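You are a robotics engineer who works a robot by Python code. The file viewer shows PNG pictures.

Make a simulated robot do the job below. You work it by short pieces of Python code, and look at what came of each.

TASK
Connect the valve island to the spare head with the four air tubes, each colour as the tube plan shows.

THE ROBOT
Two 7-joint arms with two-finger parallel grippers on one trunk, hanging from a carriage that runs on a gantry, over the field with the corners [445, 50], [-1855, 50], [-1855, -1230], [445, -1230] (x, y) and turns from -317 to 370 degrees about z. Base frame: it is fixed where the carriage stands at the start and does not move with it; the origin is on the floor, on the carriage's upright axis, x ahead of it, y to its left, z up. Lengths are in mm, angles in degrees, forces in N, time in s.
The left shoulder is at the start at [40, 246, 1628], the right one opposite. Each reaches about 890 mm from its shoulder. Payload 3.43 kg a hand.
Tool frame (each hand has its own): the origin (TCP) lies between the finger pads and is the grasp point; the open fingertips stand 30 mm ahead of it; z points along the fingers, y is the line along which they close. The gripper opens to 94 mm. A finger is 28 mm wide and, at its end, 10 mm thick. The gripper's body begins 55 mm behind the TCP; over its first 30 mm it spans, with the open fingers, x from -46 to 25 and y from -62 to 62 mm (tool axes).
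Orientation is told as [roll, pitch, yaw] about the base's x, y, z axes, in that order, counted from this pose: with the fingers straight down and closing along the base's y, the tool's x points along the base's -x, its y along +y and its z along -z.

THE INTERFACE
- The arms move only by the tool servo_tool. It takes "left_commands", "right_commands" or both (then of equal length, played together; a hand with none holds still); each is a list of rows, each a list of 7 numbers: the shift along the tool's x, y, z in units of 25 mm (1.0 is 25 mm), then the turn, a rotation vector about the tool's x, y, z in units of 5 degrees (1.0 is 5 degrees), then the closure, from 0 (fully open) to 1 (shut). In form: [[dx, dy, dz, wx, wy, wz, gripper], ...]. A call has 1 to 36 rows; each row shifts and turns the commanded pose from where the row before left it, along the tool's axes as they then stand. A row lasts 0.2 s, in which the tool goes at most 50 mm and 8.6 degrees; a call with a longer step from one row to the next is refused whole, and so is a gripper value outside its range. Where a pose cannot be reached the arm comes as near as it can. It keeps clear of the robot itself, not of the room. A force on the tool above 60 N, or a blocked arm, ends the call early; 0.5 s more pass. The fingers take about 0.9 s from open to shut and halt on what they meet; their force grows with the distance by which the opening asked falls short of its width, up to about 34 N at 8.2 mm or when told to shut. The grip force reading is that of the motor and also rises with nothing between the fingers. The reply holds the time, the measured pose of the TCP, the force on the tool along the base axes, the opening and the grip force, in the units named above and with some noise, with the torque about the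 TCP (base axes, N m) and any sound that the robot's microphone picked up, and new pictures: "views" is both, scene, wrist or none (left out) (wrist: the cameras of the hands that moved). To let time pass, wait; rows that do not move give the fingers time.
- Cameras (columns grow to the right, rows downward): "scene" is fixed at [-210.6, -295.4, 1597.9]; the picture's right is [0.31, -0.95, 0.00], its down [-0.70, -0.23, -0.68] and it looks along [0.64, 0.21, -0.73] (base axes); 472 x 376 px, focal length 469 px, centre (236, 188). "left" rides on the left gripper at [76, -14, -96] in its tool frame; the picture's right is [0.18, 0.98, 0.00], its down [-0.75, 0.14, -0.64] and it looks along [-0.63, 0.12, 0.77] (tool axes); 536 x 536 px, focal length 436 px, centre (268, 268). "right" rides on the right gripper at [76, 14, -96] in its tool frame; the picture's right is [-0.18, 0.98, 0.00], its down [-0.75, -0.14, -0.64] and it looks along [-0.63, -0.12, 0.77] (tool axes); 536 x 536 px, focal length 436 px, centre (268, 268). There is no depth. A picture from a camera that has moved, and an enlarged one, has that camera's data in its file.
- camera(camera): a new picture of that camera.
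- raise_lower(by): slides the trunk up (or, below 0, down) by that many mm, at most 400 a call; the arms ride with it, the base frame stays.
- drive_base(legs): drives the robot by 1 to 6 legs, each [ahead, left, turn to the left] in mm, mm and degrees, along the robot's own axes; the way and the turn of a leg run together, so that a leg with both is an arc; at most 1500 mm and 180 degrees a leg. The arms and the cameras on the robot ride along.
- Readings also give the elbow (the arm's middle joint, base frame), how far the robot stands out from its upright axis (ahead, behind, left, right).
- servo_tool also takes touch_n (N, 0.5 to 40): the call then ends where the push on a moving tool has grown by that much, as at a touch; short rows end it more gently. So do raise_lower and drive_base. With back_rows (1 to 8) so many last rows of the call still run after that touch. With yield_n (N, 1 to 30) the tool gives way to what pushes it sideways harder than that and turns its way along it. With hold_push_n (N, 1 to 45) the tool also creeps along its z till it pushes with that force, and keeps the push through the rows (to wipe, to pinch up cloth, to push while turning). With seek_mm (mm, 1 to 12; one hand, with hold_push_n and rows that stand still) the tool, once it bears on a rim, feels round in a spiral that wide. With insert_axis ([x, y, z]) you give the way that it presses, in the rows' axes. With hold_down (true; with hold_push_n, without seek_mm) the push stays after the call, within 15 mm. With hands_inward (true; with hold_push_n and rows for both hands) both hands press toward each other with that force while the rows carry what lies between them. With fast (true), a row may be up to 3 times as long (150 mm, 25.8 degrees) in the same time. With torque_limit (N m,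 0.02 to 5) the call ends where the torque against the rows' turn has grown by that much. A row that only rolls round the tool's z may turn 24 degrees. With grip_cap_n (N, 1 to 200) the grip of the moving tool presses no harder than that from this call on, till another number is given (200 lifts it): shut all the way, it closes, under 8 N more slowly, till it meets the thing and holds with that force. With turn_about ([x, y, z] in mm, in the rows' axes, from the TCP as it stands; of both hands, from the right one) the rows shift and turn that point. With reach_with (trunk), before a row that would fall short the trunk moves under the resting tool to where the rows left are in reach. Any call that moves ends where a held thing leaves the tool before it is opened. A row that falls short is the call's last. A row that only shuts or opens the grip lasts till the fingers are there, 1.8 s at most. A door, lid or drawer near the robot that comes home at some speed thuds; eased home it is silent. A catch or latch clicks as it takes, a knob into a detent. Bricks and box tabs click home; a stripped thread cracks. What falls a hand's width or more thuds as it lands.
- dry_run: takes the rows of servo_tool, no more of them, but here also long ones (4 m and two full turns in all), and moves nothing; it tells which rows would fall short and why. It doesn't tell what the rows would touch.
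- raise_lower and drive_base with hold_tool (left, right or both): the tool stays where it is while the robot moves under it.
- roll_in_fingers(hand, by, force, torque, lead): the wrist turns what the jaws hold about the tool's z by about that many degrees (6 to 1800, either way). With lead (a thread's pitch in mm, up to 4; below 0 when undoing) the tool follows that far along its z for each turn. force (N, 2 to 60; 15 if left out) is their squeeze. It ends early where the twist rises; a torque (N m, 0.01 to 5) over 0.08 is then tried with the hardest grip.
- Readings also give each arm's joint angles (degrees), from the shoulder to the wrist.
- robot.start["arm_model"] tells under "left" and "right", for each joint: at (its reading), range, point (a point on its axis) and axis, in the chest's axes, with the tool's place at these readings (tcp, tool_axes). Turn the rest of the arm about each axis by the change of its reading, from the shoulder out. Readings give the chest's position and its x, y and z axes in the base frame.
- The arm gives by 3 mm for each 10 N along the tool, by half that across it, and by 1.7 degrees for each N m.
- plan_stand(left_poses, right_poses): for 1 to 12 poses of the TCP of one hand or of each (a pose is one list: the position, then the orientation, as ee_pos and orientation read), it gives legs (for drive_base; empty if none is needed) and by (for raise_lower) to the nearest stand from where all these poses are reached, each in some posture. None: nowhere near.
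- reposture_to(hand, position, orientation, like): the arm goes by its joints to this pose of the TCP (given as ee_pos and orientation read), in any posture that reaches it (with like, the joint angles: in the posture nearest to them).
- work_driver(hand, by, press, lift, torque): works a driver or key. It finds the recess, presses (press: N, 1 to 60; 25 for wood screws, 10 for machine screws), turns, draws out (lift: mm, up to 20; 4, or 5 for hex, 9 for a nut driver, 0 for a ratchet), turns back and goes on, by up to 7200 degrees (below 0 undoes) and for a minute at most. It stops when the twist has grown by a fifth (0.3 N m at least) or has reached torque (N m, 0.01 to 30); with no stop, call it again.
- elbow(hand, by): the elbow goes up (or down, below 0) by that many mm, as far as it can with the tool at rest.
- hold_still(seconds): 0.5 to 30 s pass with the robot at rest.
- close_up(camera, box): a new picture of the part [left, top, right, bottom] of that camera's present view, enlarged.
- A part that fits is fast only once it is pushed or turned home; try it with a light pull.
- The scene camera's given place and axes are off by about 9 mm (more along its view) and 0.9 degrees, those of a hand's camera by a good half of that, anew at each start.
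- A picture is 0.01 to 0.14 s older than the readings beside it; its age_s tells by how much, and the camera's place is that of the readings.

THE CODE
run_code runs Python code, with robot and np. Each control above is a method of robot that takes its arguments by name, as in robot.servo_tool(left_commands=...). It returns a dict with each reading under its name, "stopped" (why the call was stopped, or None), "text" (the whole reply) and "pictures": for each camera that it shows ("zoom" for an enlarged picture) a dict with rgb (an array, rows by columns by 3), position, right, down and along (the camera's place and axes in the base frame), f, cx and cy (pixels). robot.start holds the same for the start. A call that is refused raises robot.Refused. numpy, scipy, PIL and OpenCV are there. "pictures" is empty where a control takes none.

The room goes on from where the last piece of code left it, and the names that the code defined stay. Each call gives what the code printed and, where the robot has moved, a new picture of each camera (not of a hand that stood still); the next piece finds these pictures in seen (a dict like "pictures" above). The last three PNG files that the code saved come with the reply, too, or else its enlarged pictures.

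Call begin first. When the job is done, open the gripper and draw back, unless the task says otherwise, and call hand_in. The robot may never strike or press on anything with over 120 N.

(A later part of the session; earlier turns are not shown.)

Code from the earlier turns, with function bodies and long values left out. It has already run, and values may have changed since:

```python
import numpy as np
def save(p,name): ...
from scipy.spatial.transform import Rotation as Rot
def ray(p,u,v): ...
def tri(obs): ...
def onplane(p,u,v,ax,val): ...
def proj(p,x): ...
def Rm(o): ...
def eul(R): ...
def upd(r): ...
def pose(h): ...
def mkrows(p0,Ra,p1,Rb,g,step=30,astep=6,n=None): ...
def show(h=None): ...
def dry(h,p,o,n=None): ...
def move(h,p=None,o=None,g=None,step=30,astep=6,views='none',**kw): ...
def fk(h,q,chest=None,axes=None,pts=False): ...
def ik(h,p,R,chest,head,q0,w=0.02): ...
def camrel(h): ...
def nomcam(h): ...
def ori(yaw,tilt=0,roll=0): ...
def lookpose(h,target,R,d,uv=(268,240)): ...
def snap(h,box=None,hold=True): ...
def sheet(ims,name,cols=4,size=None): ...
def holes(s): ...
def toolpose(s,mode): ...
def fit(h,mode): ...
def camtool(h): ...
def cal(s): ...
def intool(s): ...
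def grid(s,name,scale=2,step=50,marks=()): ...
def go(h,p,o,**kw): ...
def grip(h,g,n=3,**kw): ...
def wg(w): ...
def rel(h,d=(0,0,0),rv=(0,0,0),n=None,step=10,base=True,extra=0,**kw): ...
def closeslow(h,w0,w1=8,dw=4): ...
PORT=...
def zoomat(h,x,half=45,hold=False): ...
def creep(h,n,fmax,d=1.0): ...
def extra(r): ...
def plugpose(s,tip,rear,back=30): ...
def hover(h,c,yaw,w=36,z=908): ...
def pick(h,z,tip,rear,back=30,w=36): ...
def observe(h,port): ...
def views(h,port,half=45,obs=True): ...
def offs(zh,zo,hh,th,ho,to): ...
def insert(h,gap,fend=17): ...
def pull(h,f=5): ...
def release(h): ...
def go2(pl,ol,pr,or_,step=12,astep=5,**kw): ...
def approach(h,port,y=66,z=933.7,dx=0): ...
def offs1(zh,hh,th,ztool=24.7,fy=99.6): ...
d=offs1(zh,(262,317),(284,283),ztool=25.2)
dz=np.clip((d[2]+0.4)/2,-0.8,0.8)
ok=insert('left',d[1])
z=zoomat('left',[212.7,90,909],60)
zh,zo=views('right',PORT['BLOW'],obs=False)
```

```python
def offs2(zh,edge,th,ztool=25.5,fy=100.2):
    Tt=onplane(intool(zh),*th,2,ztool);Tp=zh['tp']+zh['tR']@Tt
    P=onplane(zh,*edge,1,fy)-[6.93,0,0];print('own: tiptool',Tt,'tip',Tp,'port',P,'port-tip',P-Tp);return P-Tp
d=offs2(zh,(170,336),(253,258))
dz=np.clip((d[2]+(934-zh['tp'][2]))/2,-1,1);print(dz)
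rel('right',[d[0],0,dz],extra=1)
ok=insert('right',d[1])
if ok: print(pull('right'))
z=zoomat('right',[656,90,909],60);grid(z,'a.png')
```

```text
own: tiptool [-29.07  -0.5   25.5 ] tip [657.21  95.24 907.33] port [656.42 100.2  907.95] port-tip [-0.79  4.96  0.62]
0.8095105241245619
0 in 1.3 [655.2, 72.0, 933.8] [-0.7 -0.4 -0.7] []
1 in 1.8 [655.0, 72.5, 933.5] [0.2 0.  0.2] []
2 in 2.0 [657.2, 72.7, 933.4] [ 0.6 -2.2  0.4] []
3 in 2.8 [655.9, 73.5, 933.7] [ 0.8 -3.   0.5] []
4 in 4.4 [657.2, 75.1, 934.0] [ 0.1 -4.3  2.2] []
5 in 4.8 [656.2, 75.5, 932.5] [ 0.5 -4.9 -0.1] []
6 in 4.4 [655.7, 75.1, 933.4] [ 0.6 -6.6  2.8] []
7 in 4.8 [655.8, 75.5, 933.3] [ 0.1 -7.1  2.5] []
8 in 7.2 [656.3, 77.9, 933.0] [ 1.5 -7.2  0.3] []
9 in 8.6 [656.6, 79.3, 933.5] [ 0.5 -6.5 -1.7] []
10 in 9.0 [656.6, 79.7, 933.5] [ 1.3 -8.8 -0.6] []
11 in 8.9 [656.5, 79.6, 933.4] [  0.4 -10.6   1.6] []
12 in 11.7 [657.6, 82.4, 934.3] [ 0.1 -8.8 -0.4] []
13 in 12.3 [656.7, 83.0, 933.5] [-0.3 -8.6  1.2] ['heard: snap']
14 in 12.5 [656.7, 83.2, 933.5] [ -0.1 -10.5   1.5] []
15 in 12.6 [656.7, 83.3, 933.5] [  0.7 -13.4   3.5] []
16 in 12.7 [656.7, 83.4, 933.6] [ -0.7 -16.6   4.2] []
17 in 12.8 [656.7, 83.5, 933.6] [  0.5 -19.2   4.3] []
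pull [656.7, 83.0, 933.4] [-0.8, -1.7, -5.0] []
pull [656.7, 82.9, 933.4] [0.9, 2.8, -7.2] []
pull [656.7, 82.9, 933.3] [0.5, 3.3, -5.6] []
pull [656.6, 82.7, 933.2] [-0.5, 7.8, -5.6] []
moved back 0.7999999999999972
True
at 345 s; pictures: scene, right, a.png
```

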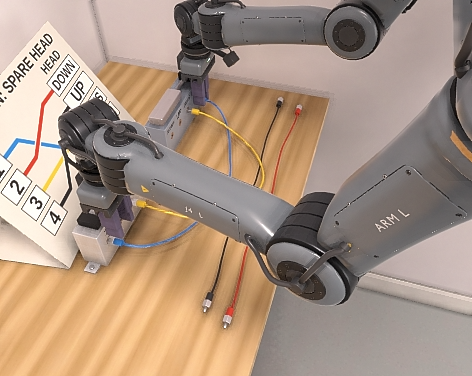

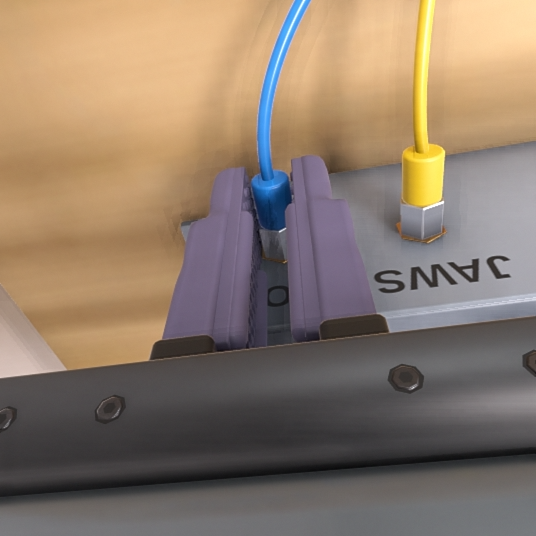

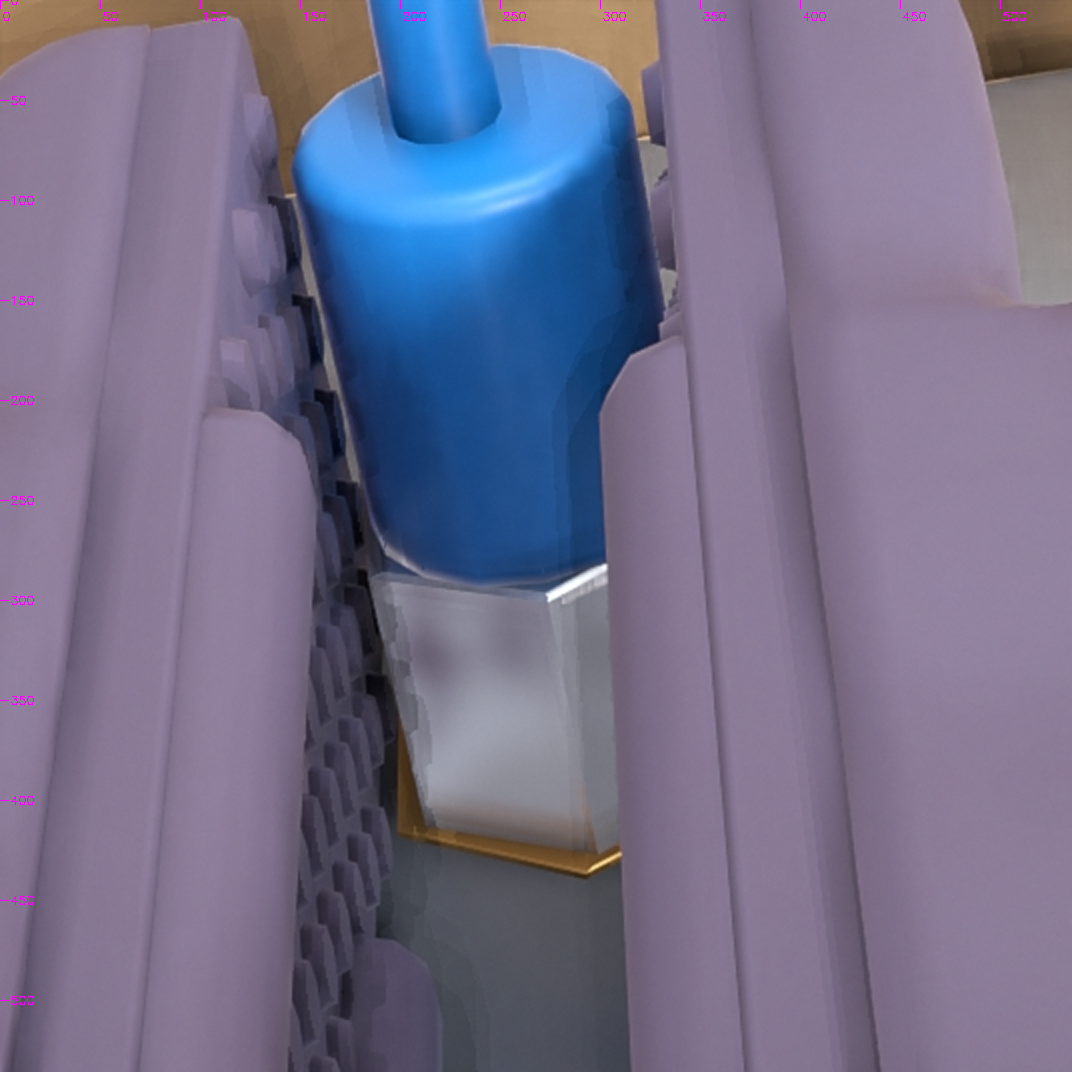

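```python
release('right')
go('right',[680,-30,990],[0,0,45]);go('right',[715,-95,975],[0,0,0],g=wg(40))
go('left',[200,0,990],[0,0,130]);go('left',[185,-110,975],[0,0,180],g=wg(40));show()
sr=cal(snap('right'));sl=cal(snap('left'))
grid(sr,'a.png');grid(sl,'b.png')
z=robot.close_up(camera='scene',box=[170,90,330,230])['pictures']['zoom'];save(z,'c.png')
```

```text
F before opening [-0.1, 0.5, -0.3]
28.7 [-0.7, 0.0, 0.4]
left [183.7, -110.6, 975.9] [0.4, 0.4, -179.9] F [0.4, -0.3, 0.9] w 39.6 0.0 J [-7.6, 7.3, -31.4, 104.8, 30.8, -95.3, 91.1] el [34.6, -431.2, 1168.0]
right [715.4, -93.8, 974.4] [0.1, 0.1, 0.0] F [-0.4, 0.5, -0.4] w 39.4 0.1 J [-3.2, 6.5, 9.5, 95.2, 66.2, -97.7, 15.0] el [597.0, -395.3, 1168.7]
at 360 s; pictures: scene, right, left, a.png, b.png, c.png
```

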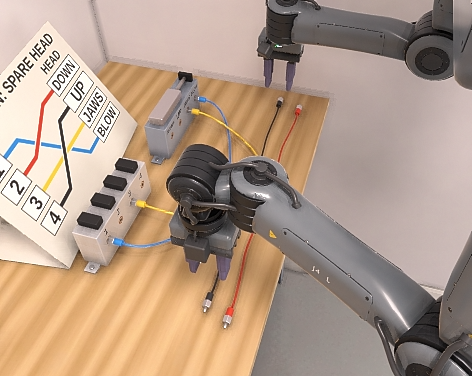

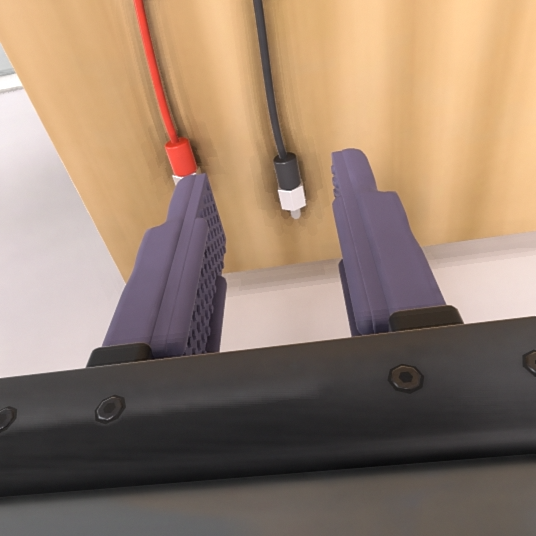

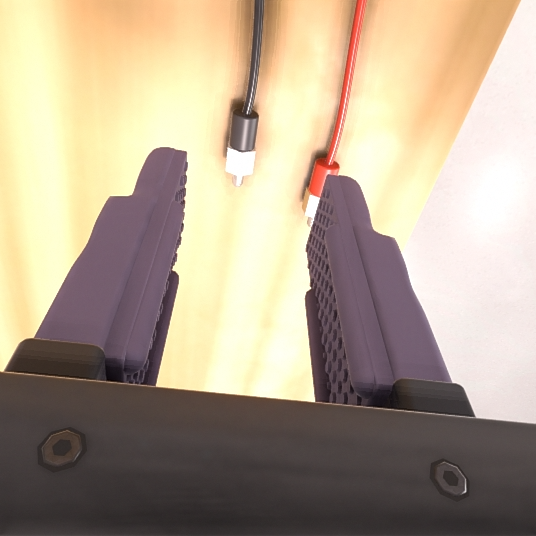

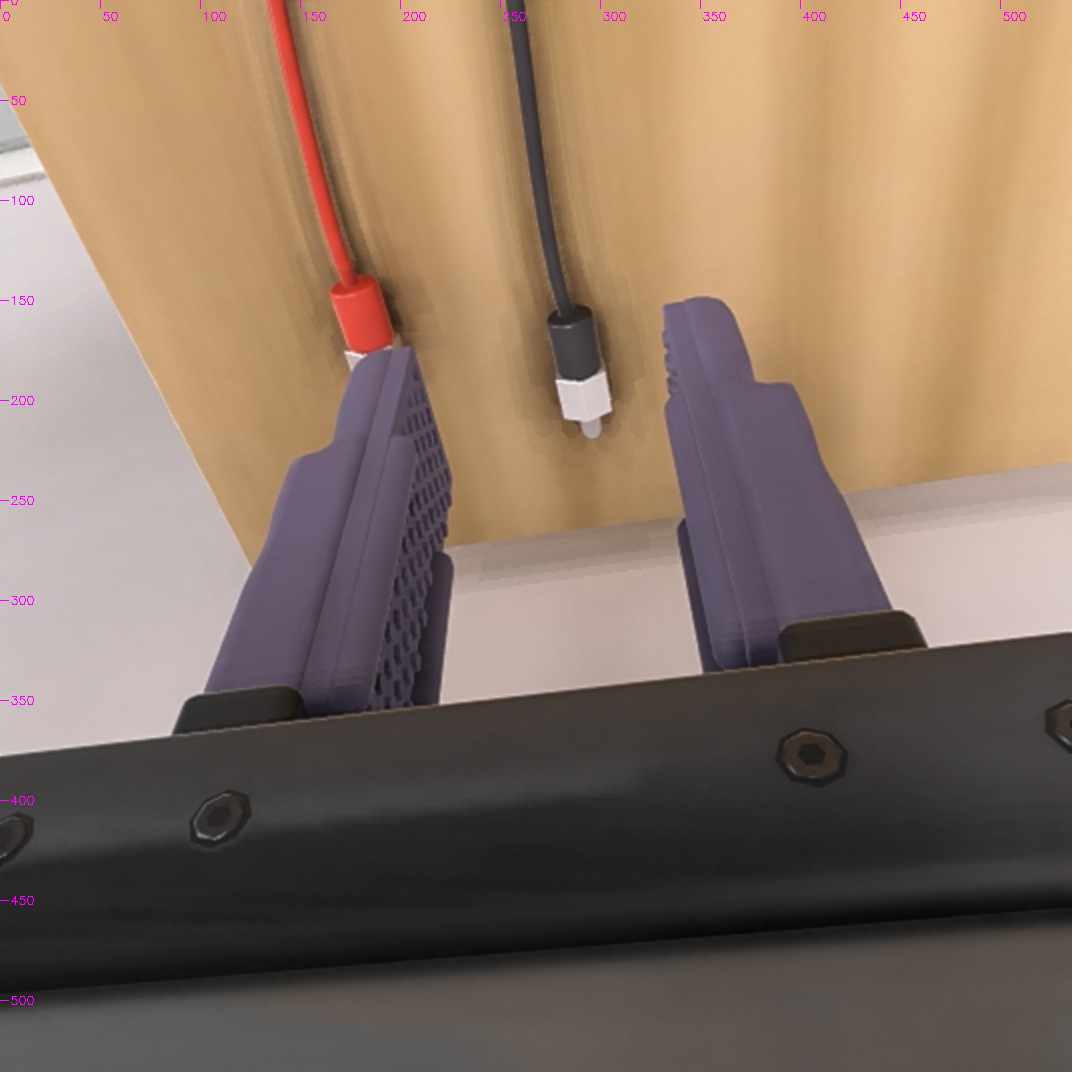

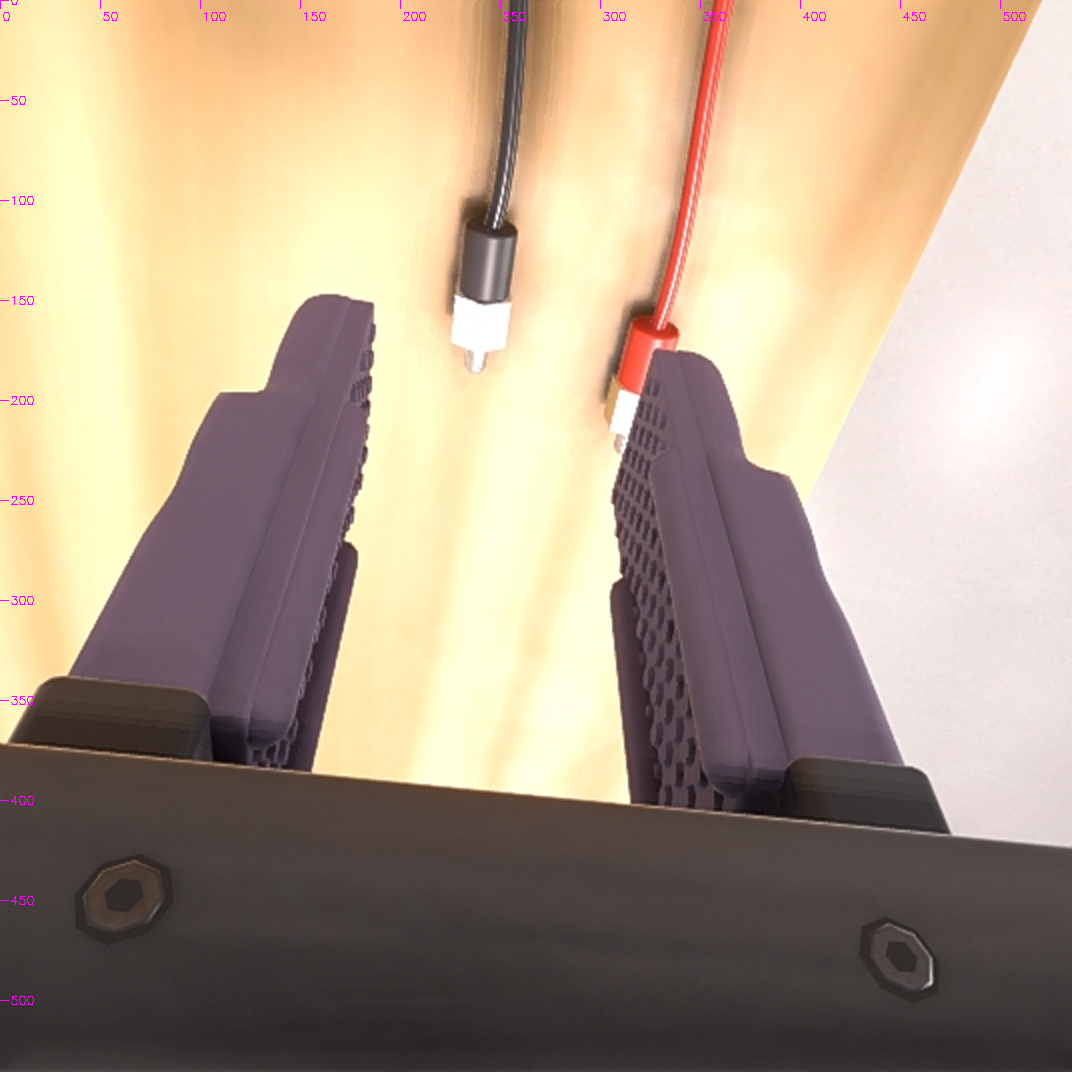

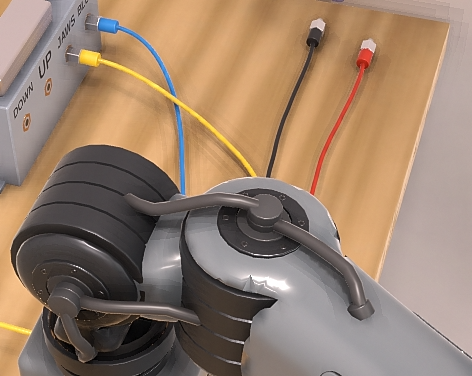

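```python
cl,yl=plugpose(sl,(237,186),(247,114))
zL=hover('left',cl,yl,w=32)
```

```text
tip [ 146.   -107.96  865.5 ] rear [ 183.38 -107.57  865.5 ] len 37.38095828253095 yaw -179.41014634216504
[ 177.6  -107.77  908.38] [   0.     -0.24 -179.44]
at 364 s; pictures: scene, left, a.png
```

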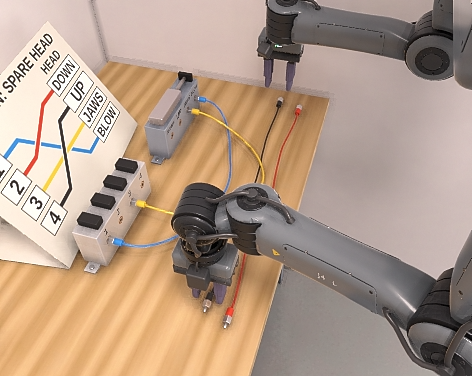

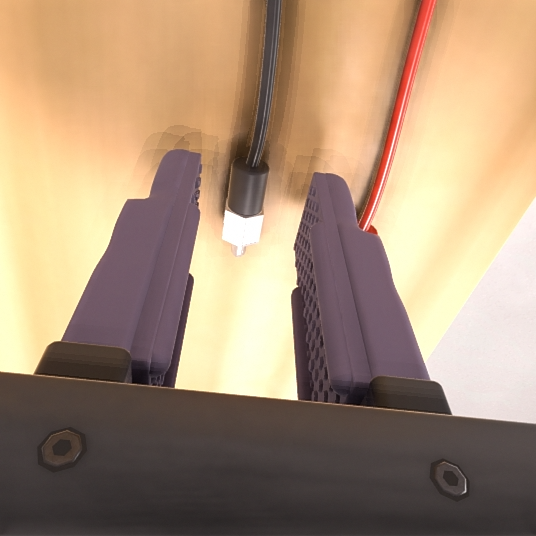

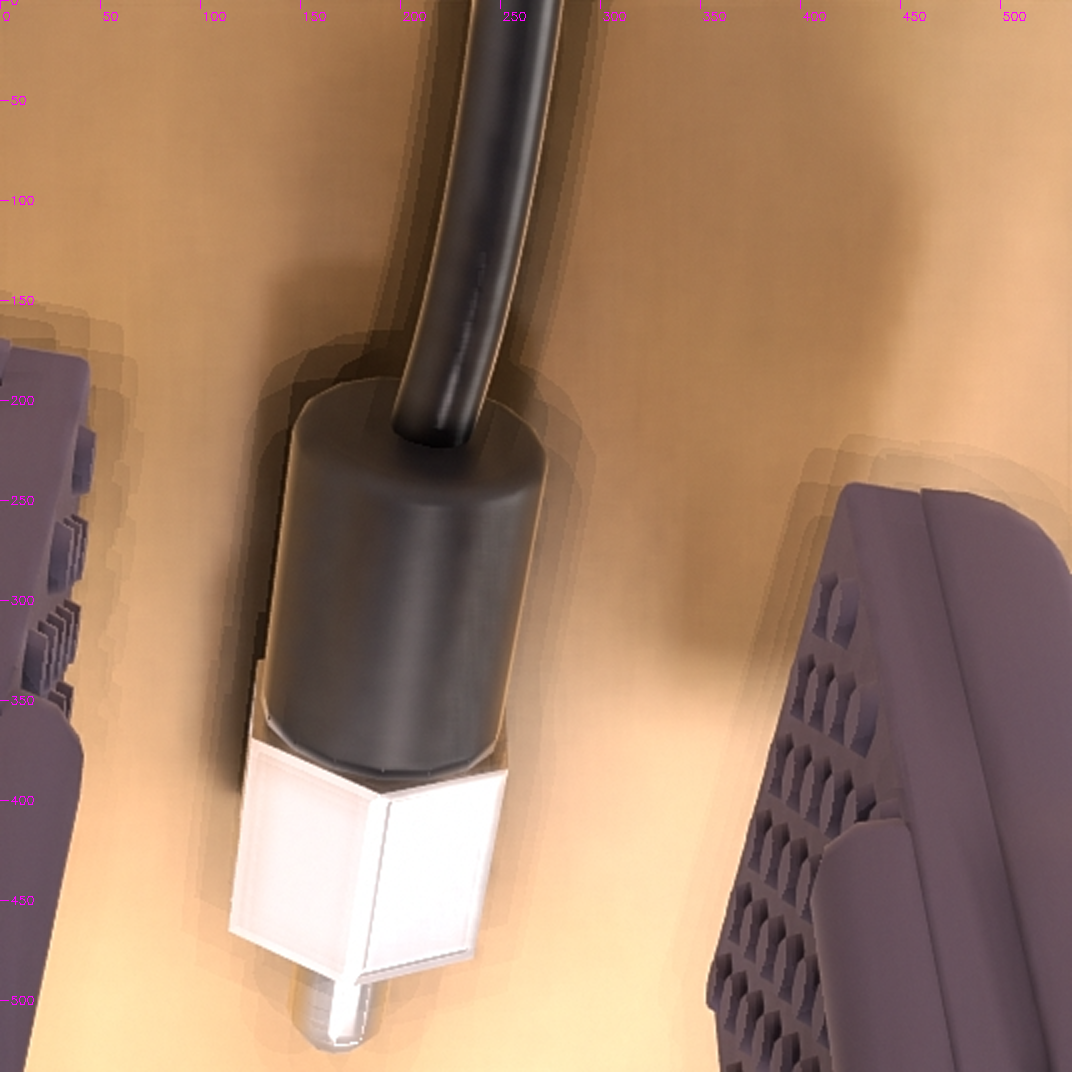

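```python
zL=pick('left',zL,(168,522),(217,212),w=32)
rel('left',[0,0,5],step=5);rel('left',[-35,0,0],step=5,touch_n=5);show('left')
sr=cal(snap('right'));grid(sr,'b.png')
```

```text
tip [ 145.79 -107.63  865.5 ] rear [ 184.71 -106.83  865.5 ] len 38.92229836550935 yaw -178.8173329517774
corr [-1.81  0.76] 0.6258773610861965
STOP: stopped in row 11 (left hand): the force on the tool changed by as much as was asked; the commanded pose now l
left [174.3, -106.5, 890.1] [0.0, -0.2, -179.5] F [0.8, 0.2, 0.5] w 31.5 0.2 J [-9.3, -0.8, -22.2, 89.5, 27.0, -80.2, 85.4] el [75.4, -437.1, 1166.0]
STOPPED stopped in row 11 (left hand): the force on the tool changed by as much as was asked; the commanded pose now lies on the row's line, as far along as the tool got
left [174.9, -106.8, 890.7] [0.0, -0.2, -179.5] F [-0.4, -0.5, 0.8] w 13.1 33.9 J [-9.3, -0.7, -22.4, 89.7, 27.1, -80.4, 85.4] el [76.1, -437.8, 1167.9]
[ 175.   -107.23  890.87] [   0.05   -0.26 -179.5 ]
left [140.2, -108.1, 895.5] [0.0, -0.2, -179.5] F [-0.4, 0.6, 0.4] w 13.1 33.9 J [-11.3, -0.2, -17.0, 92.7, 25.1, -81.2, 81.9] el [68.5, -447.0, 1166.4]
at 374 s; pictures: scene, left, a.png, b.png
```

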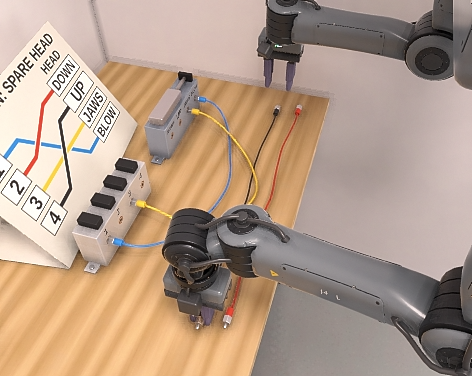

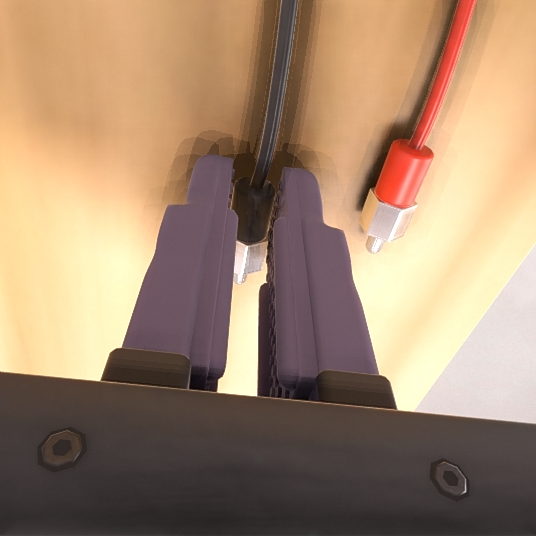

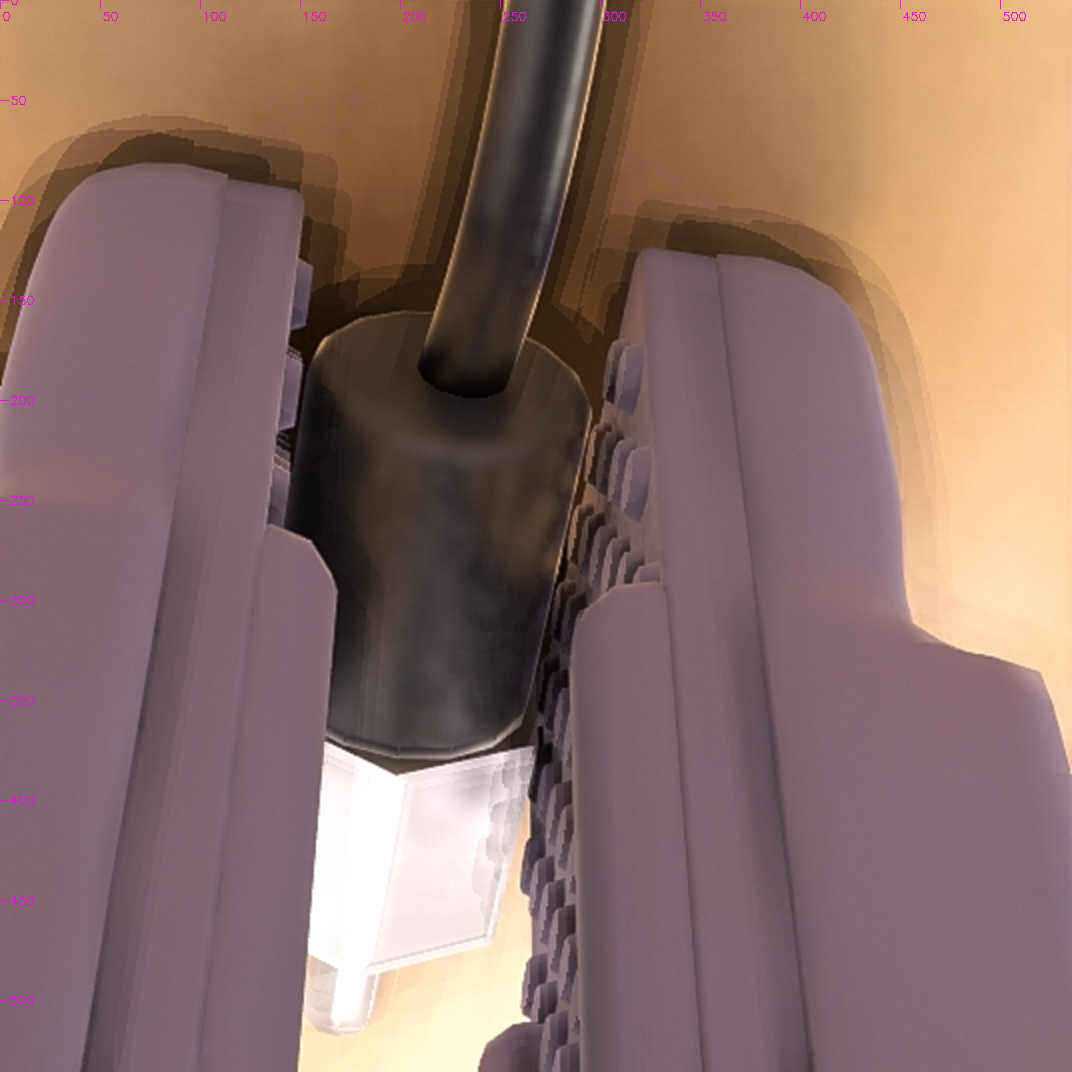

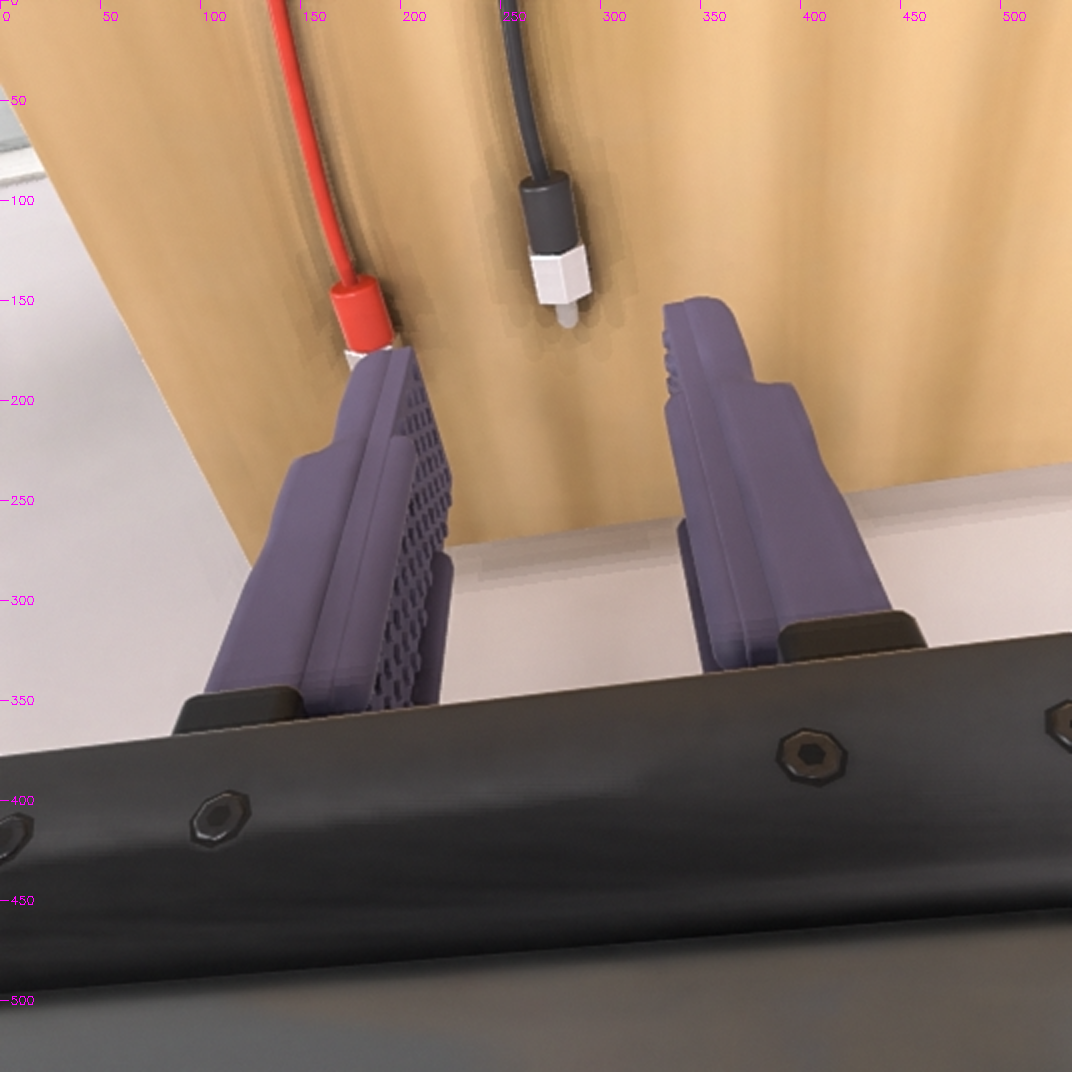

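```python
cr,yr=plugpose(sr,(284,163),(271,90),back=31)
zR=hover('right',cr,yr,w=32)
```

```text
tip [741.61 -92.27 865.5 ] rear [704.34 -92.5  865.5 ] len 37.273412401037625 yaw 0.34082666633168
[709.79 -90.86 909.01] [ 0.08 -0.01  0.17]
at 378 s; pictures: scene, right, a.png
```

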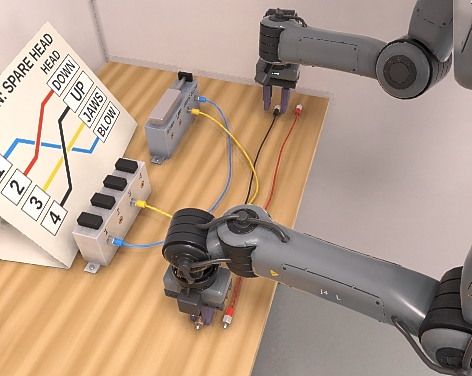

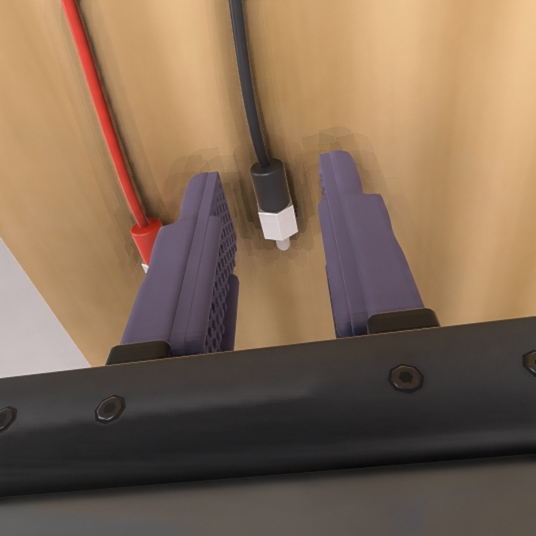

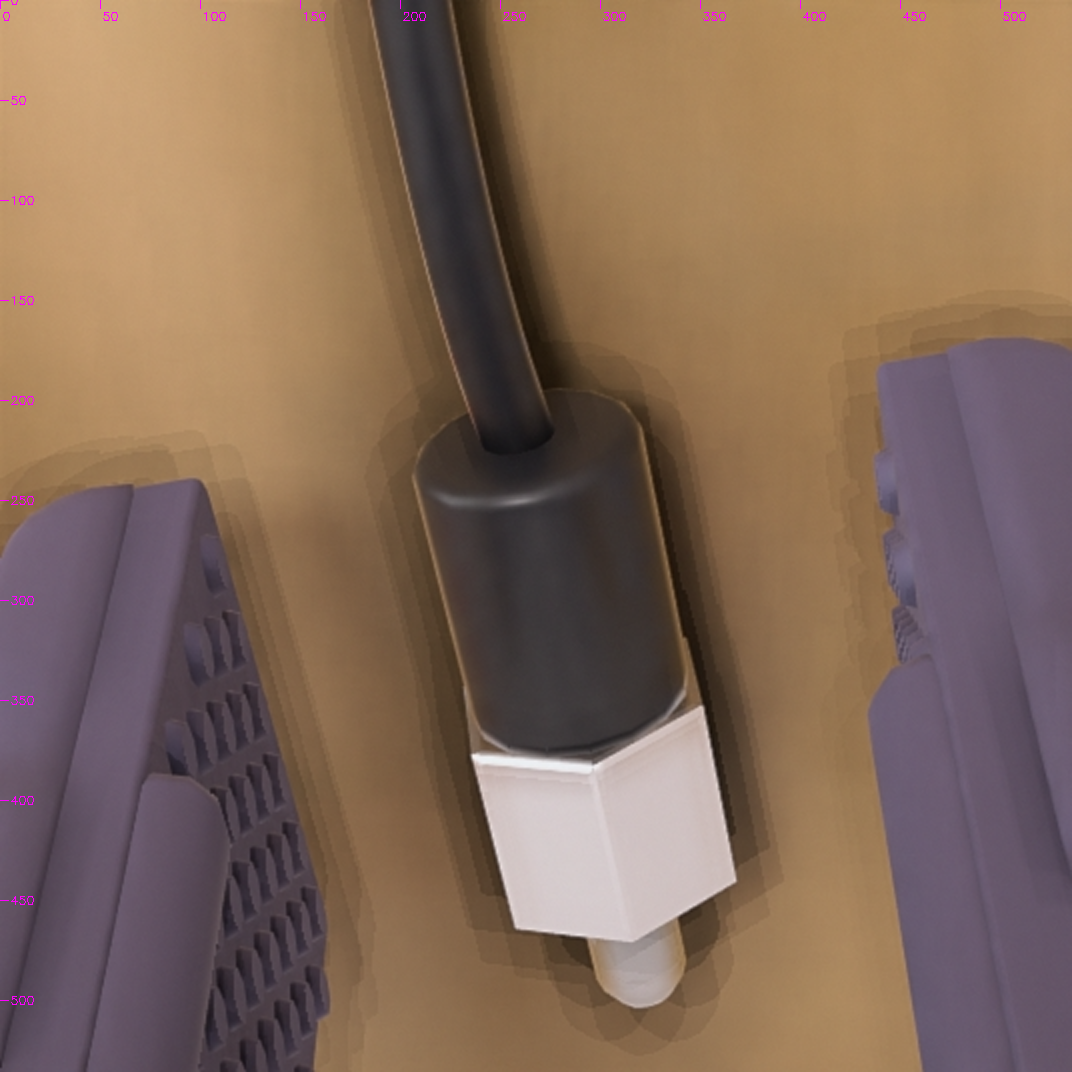

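```python
zR=pick('right',zR,(320,500),(258,216),back=31,w=32)
go2([150,-115,925],[0,0,180],[700,-105,925],[0,0,0],step=8)
go2([155,-140,945],[0,0,175],[695,-135,945],[0,0,5],step=8)
go2([170,-130,985],[0,0,165],[680,-125,985],[0,0,15],step=8);show()
```

```text
tip [741.61 -92.3  865.5 ] rear [703.3  -92.94 865.5 ] len 38.312465676202116 yaw 0.9636270407759049
corr [ 0.82 -1.96] 0.7977865912351376
STOP: stopped in row 7 (right hand): the force on the tool changed by as much as was asked; the commanded pose now l
right [711.7, -94.5, 889.3] [0.0, 0.0, 0.2] F [-0.3, 0.6, -0.1] w 31.7 0.1 J [5.3, -9.9, 31.4, 81.5, 51.2, -75.6, 8.9] el [510.4, -352.3, 1170.4]
STOPPED stopped in row 7 (right hand): the force on the tool changed by as much as was asked; the commanded pose now lies on the row's line, as far along as the tool got
right [711.3, -94.1, 891.5] [0.1, 0.0, 0.2] F [-0.2, 0.3, 0.0] w 13.3 34.5 J [5.2, -9.8, 31.1, 81.7, 51.5, -75.9, 8.8] el [511.6, -351.5, 1175.0]
[710.99 -94.   891.77] [ 0.03 -0.01  0.16]
[149.3, -114.9, 927.5] [-0.1, 0.5, -0.1] [700.6, -104.6, 924.5] [0.3, 0.9, -0.6] None [531.6, -382.9, 1165.6]
[153.7, -139.8, 942.4] [-0.5, 0.2, -0.3] [693.9, -136.3, 945.6] [0.6, -0.4, 1.4] None [545.1, -427.2, 1164.9]
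[171.8, -129.0, 984.4] [-0.3, 0.4, -0.7] [680.3, -123.2, 984.6] [0.2, -0.4, -0.2] None [595.6, -444.2, 1168.6]
left [171.8, -129.0, 984.4] [-0.1, 0.0, 164.7] F [-0.3, 0.4, -0.7] w 13.3 33.9 J [-11.7, 9.8, -29.8, 110.4, 24.9, -95.8, 80.7] el [19.5, -455.0, 1170.6]
right [680.3, -123.2, 984.6] [0.0, 0.3, 15.1] F [0.2, -0.4, -0.2] w 13.3 33.8 J [-11.2, 7.5, 4.3, 105.2, 61.8, -99.6, 11.0] el [595.6, -444.2, 1168.6]
at 389 s; pictures: scene, right, left, a.png
```

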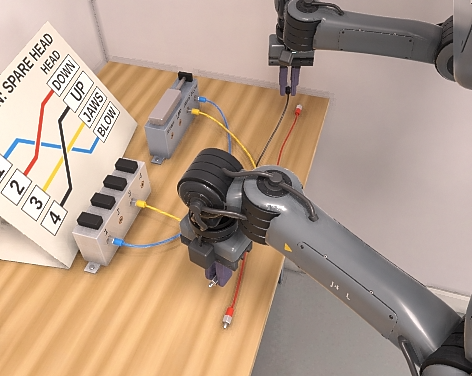

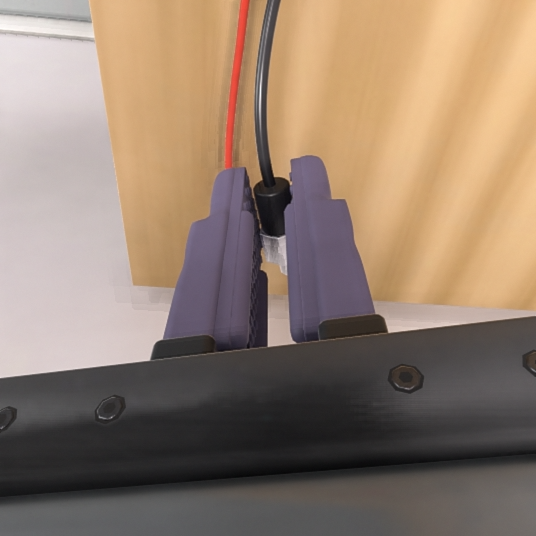

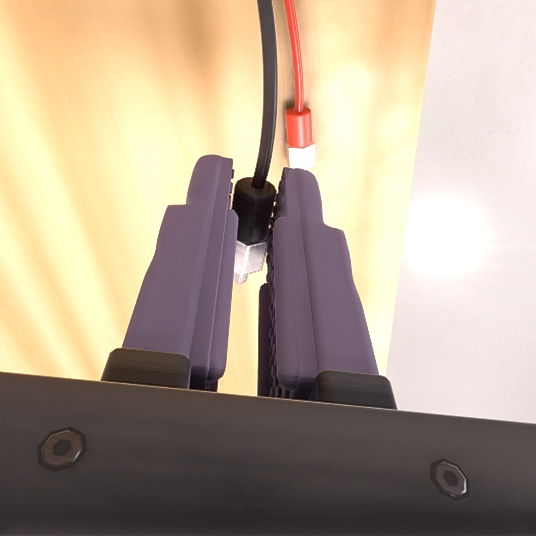

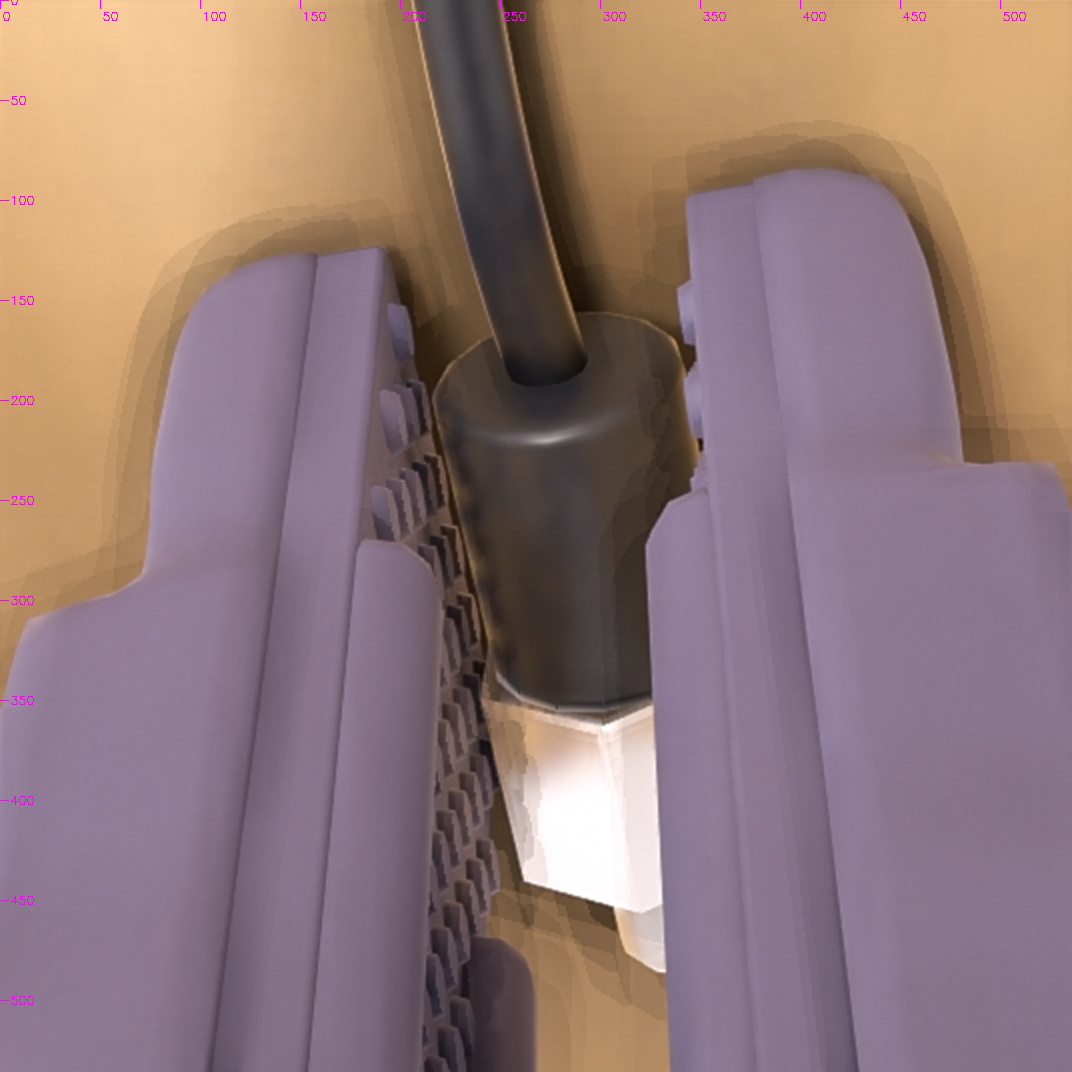

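```python
go2([270,-65,980],[0,0,120],[625,-65,980],[0,0,60])
go2([357,10,975],[0,0,90],[560,10,975],[0,0,90])
go2([357,45,945],[0,0,90],[560,45,945],[0,0,90],step=6,touch_n=5);show()
```

```text
[268.1, -66.7, 980.6] [0.1, 0.3, -0.3] [625.4, -64.8, 980.9] [-0.5, 0.9, 0.1] None [575.6, -408.4, 1165.1]
[357.9, 10.6, 975.2] [-0.6, -1.0, -0.5] [560.3, 8.3, 974.0] [0.2, 0.2, 0.2] None [557.6, -344.8, 1171.5]
[355.8, 45.0, 944.4] [0.2, 0.2, -0.2] [559.7, 46.2, 945.8] [-1.0, -0.1, 0.3] None [542.3, -306.5, 1182.4]
left [355.8, 45.0, 944.4] [0.3, -0.4, 90.4] F [0.2, 0.2, -0.2] w 13.3 34.1 J [31.4, -12.0, -33.5, 45.7, -33.1, -75.9, 67.0] el [144.8, -215.8, 1239.3]
right [559.7, 46.2, 945.8] [-0.1, 0.5, 89.9] F [-1.0, -0.1, 0.3] w 13.3 34.1 J [12.4, -1.5, -2.1, 75.2, 27.1, -87.7, -24.1] el [542.3, -306.5, 1182.4]
at 397 s; pictures: scene, right, left
```

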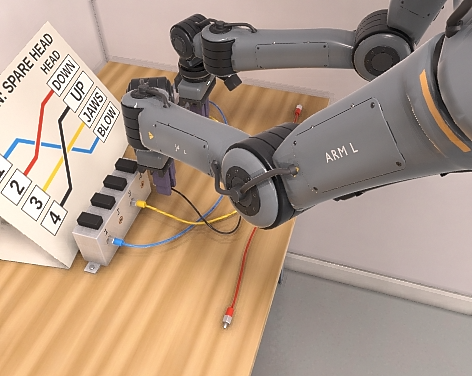

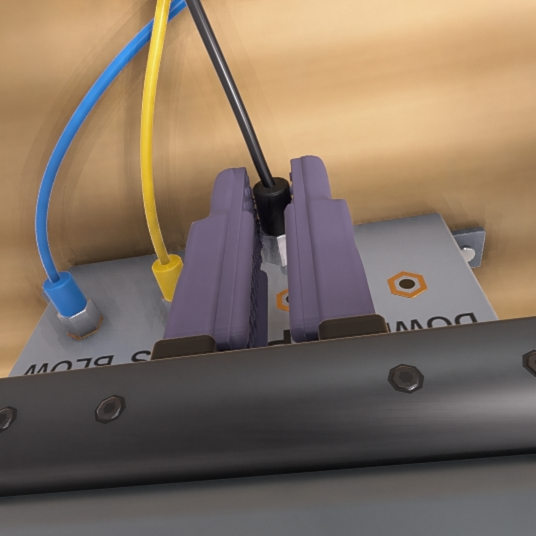

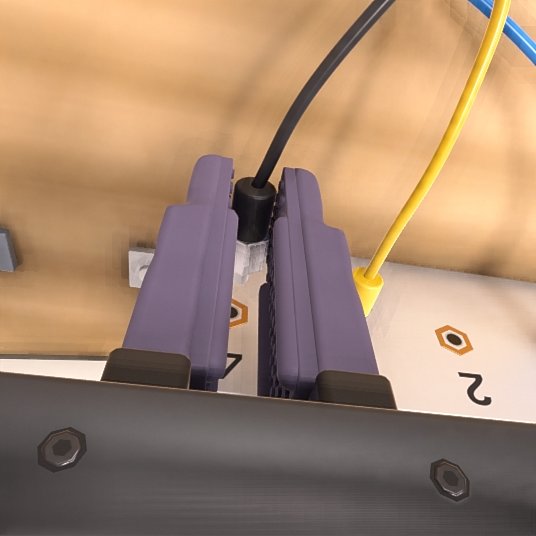

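```python
print(dry('left',[357.3,92,933.7],[0,0,90]))
approach('left',PORT['4'],dx=-0.3)
zh,zo=views('left',PORT['4'],obs=False)
```

```text
every row is in reach
[356.17  67.49 933.9 ] [-0.23 -0.02 90.  ] [-0.2, -0.4, -0.9]
holes [array([258.71, 100.2 , 908.73])]
at 402 s; pictures: scene, left, a.png
```

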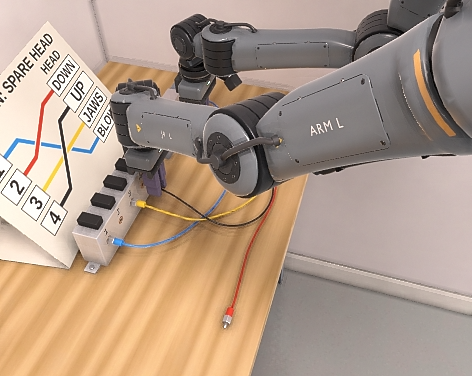

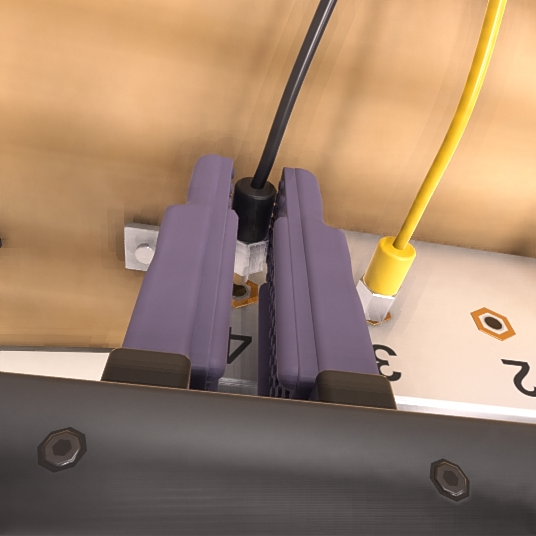

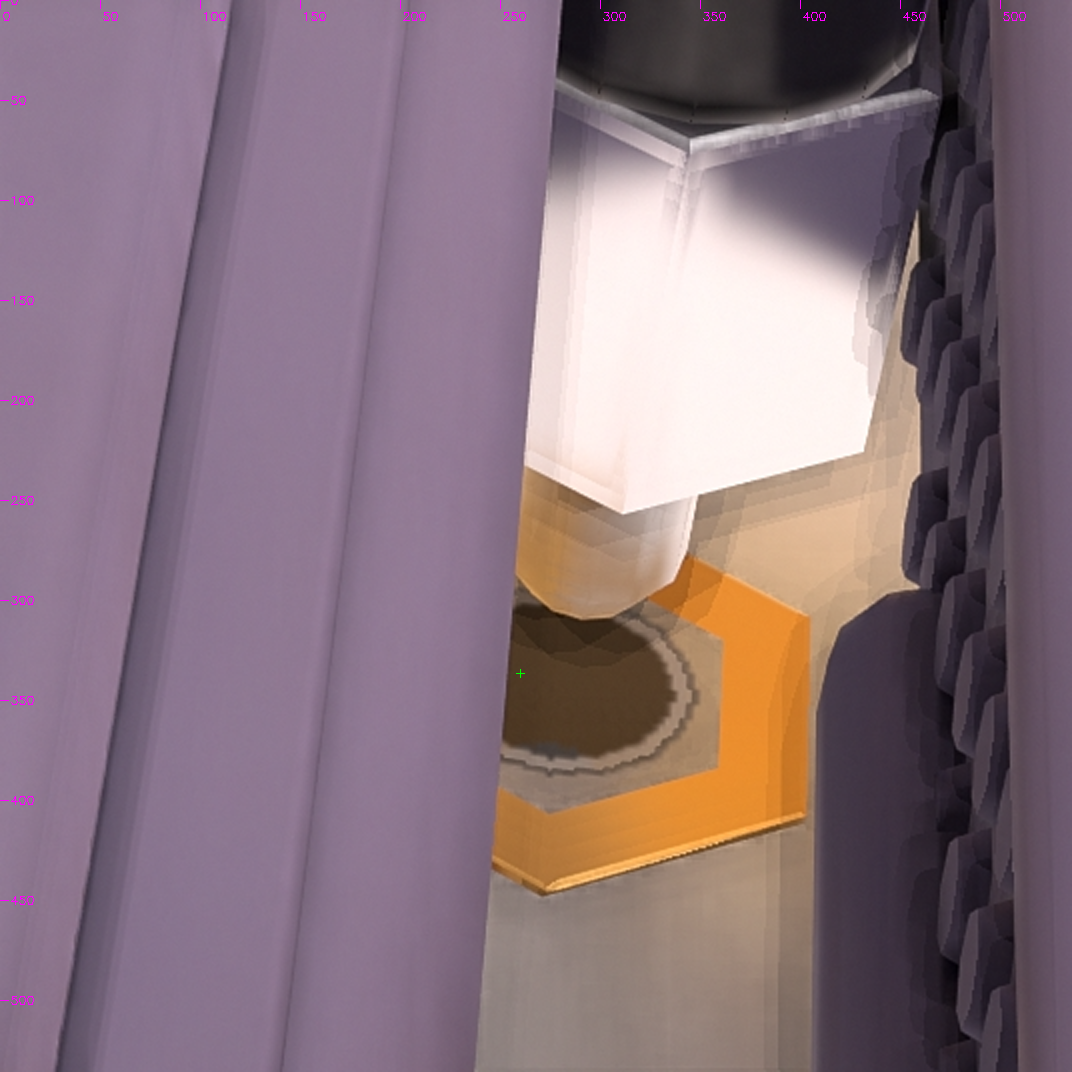

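```python
d=offs1(zh,(283,341),(298,294),ztool=25.2)
dz=np.clip((d[2]+(933.6-zh['tp'][2]))/2,-0.8,0.8);print(dz)
rel('left',[d[0],0,dz],extra=1)
ok=insert('left',d[1]+0.5)
if ok: print(pull('left'))
z=zoomat('left',[357.3,90,909],60);grid(z,'a.png')
```

```text
own: tiptool [-29.04   0.72  25.2 ] tip [355.56  96.54 908.7 ] port [355.98  99.6  909.55] port-tip [0.43 3.06 0.85]
0.275136063725995
0 in 0.8 [356.3, 72.0, 934.4] [ 0.2 -0.3 -0.5] []
1 in 0.9 [357.8, 72.1, 933.7] [-0.8 -1.1 -3. ] []
2 in 1.4 [356.6, 72.6, 934.3] [-0.7 -1.1 -3. ] []
3 in 2.2 [357.0, 73.4, 933.4] [-1.4 -3.5  0.7] []
4 in 3.9 [356.1, 75.1, 934.5] [-1.4 -5.   0.2] []
5 in 4.4 [356.1, 75.6, 934.5] [-0.9 -6.4  2.3] []
6 in 4.0 [357.3, 75.2, 933.2] [-1.  -5.9  0.3] []
7 in 6.5 [356.9, 77.7, 933.8] [-1.3 -7.8  1. ] []
8 in 7.0 [358.0, 78.2, 934.5] [-1.  -7.7 -0.5] []
9 in 8.0 [355.7, 79.2, 932.4] [-0.6 -7.  -0.2] []
10 in 8.2 [355.7, 79.4, 932.4] [ -2.9 -11.2   3.1] []
11 in 8.3 [355.7, 79.5, 932.5] [ -0.5 -11.2   1.2] []
12 in 10.8 [356.9, 82.0, 933.5] [ 0.4 -9.  -1.1] []
13 in 12.5 [356.5, 83.7, 932.7] [-1.  -9.1 -1.8] ['heard: snap']
14 in 12.3 [356.5, 83.5, 934.0] [ -2.2 -13.1   4.8] []
15 in 12.5 [356.5, 83.7, 934.1] [ -1.2 -14.7   2.8] []
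16 in 12.5 [356.5, 83.7, 934.1] [ -1.5 -17.5   3.2] []
pull [356.4, 83.3, 934.1] [1.9, 0.5, -4.2] []
pull [356.4, 83.3, 934.1] [1.1, 1.8, -4.6] []
pull [356.5, 83.2, 934.0] [-0.2, 1.6, -2.5] []
pull [356.4, 83.1, 934.0] [1.8, 5.8, -5.2] []
moved back 0.6000000000000085
True
at 424 s; pictures: scene, left, a.png
```

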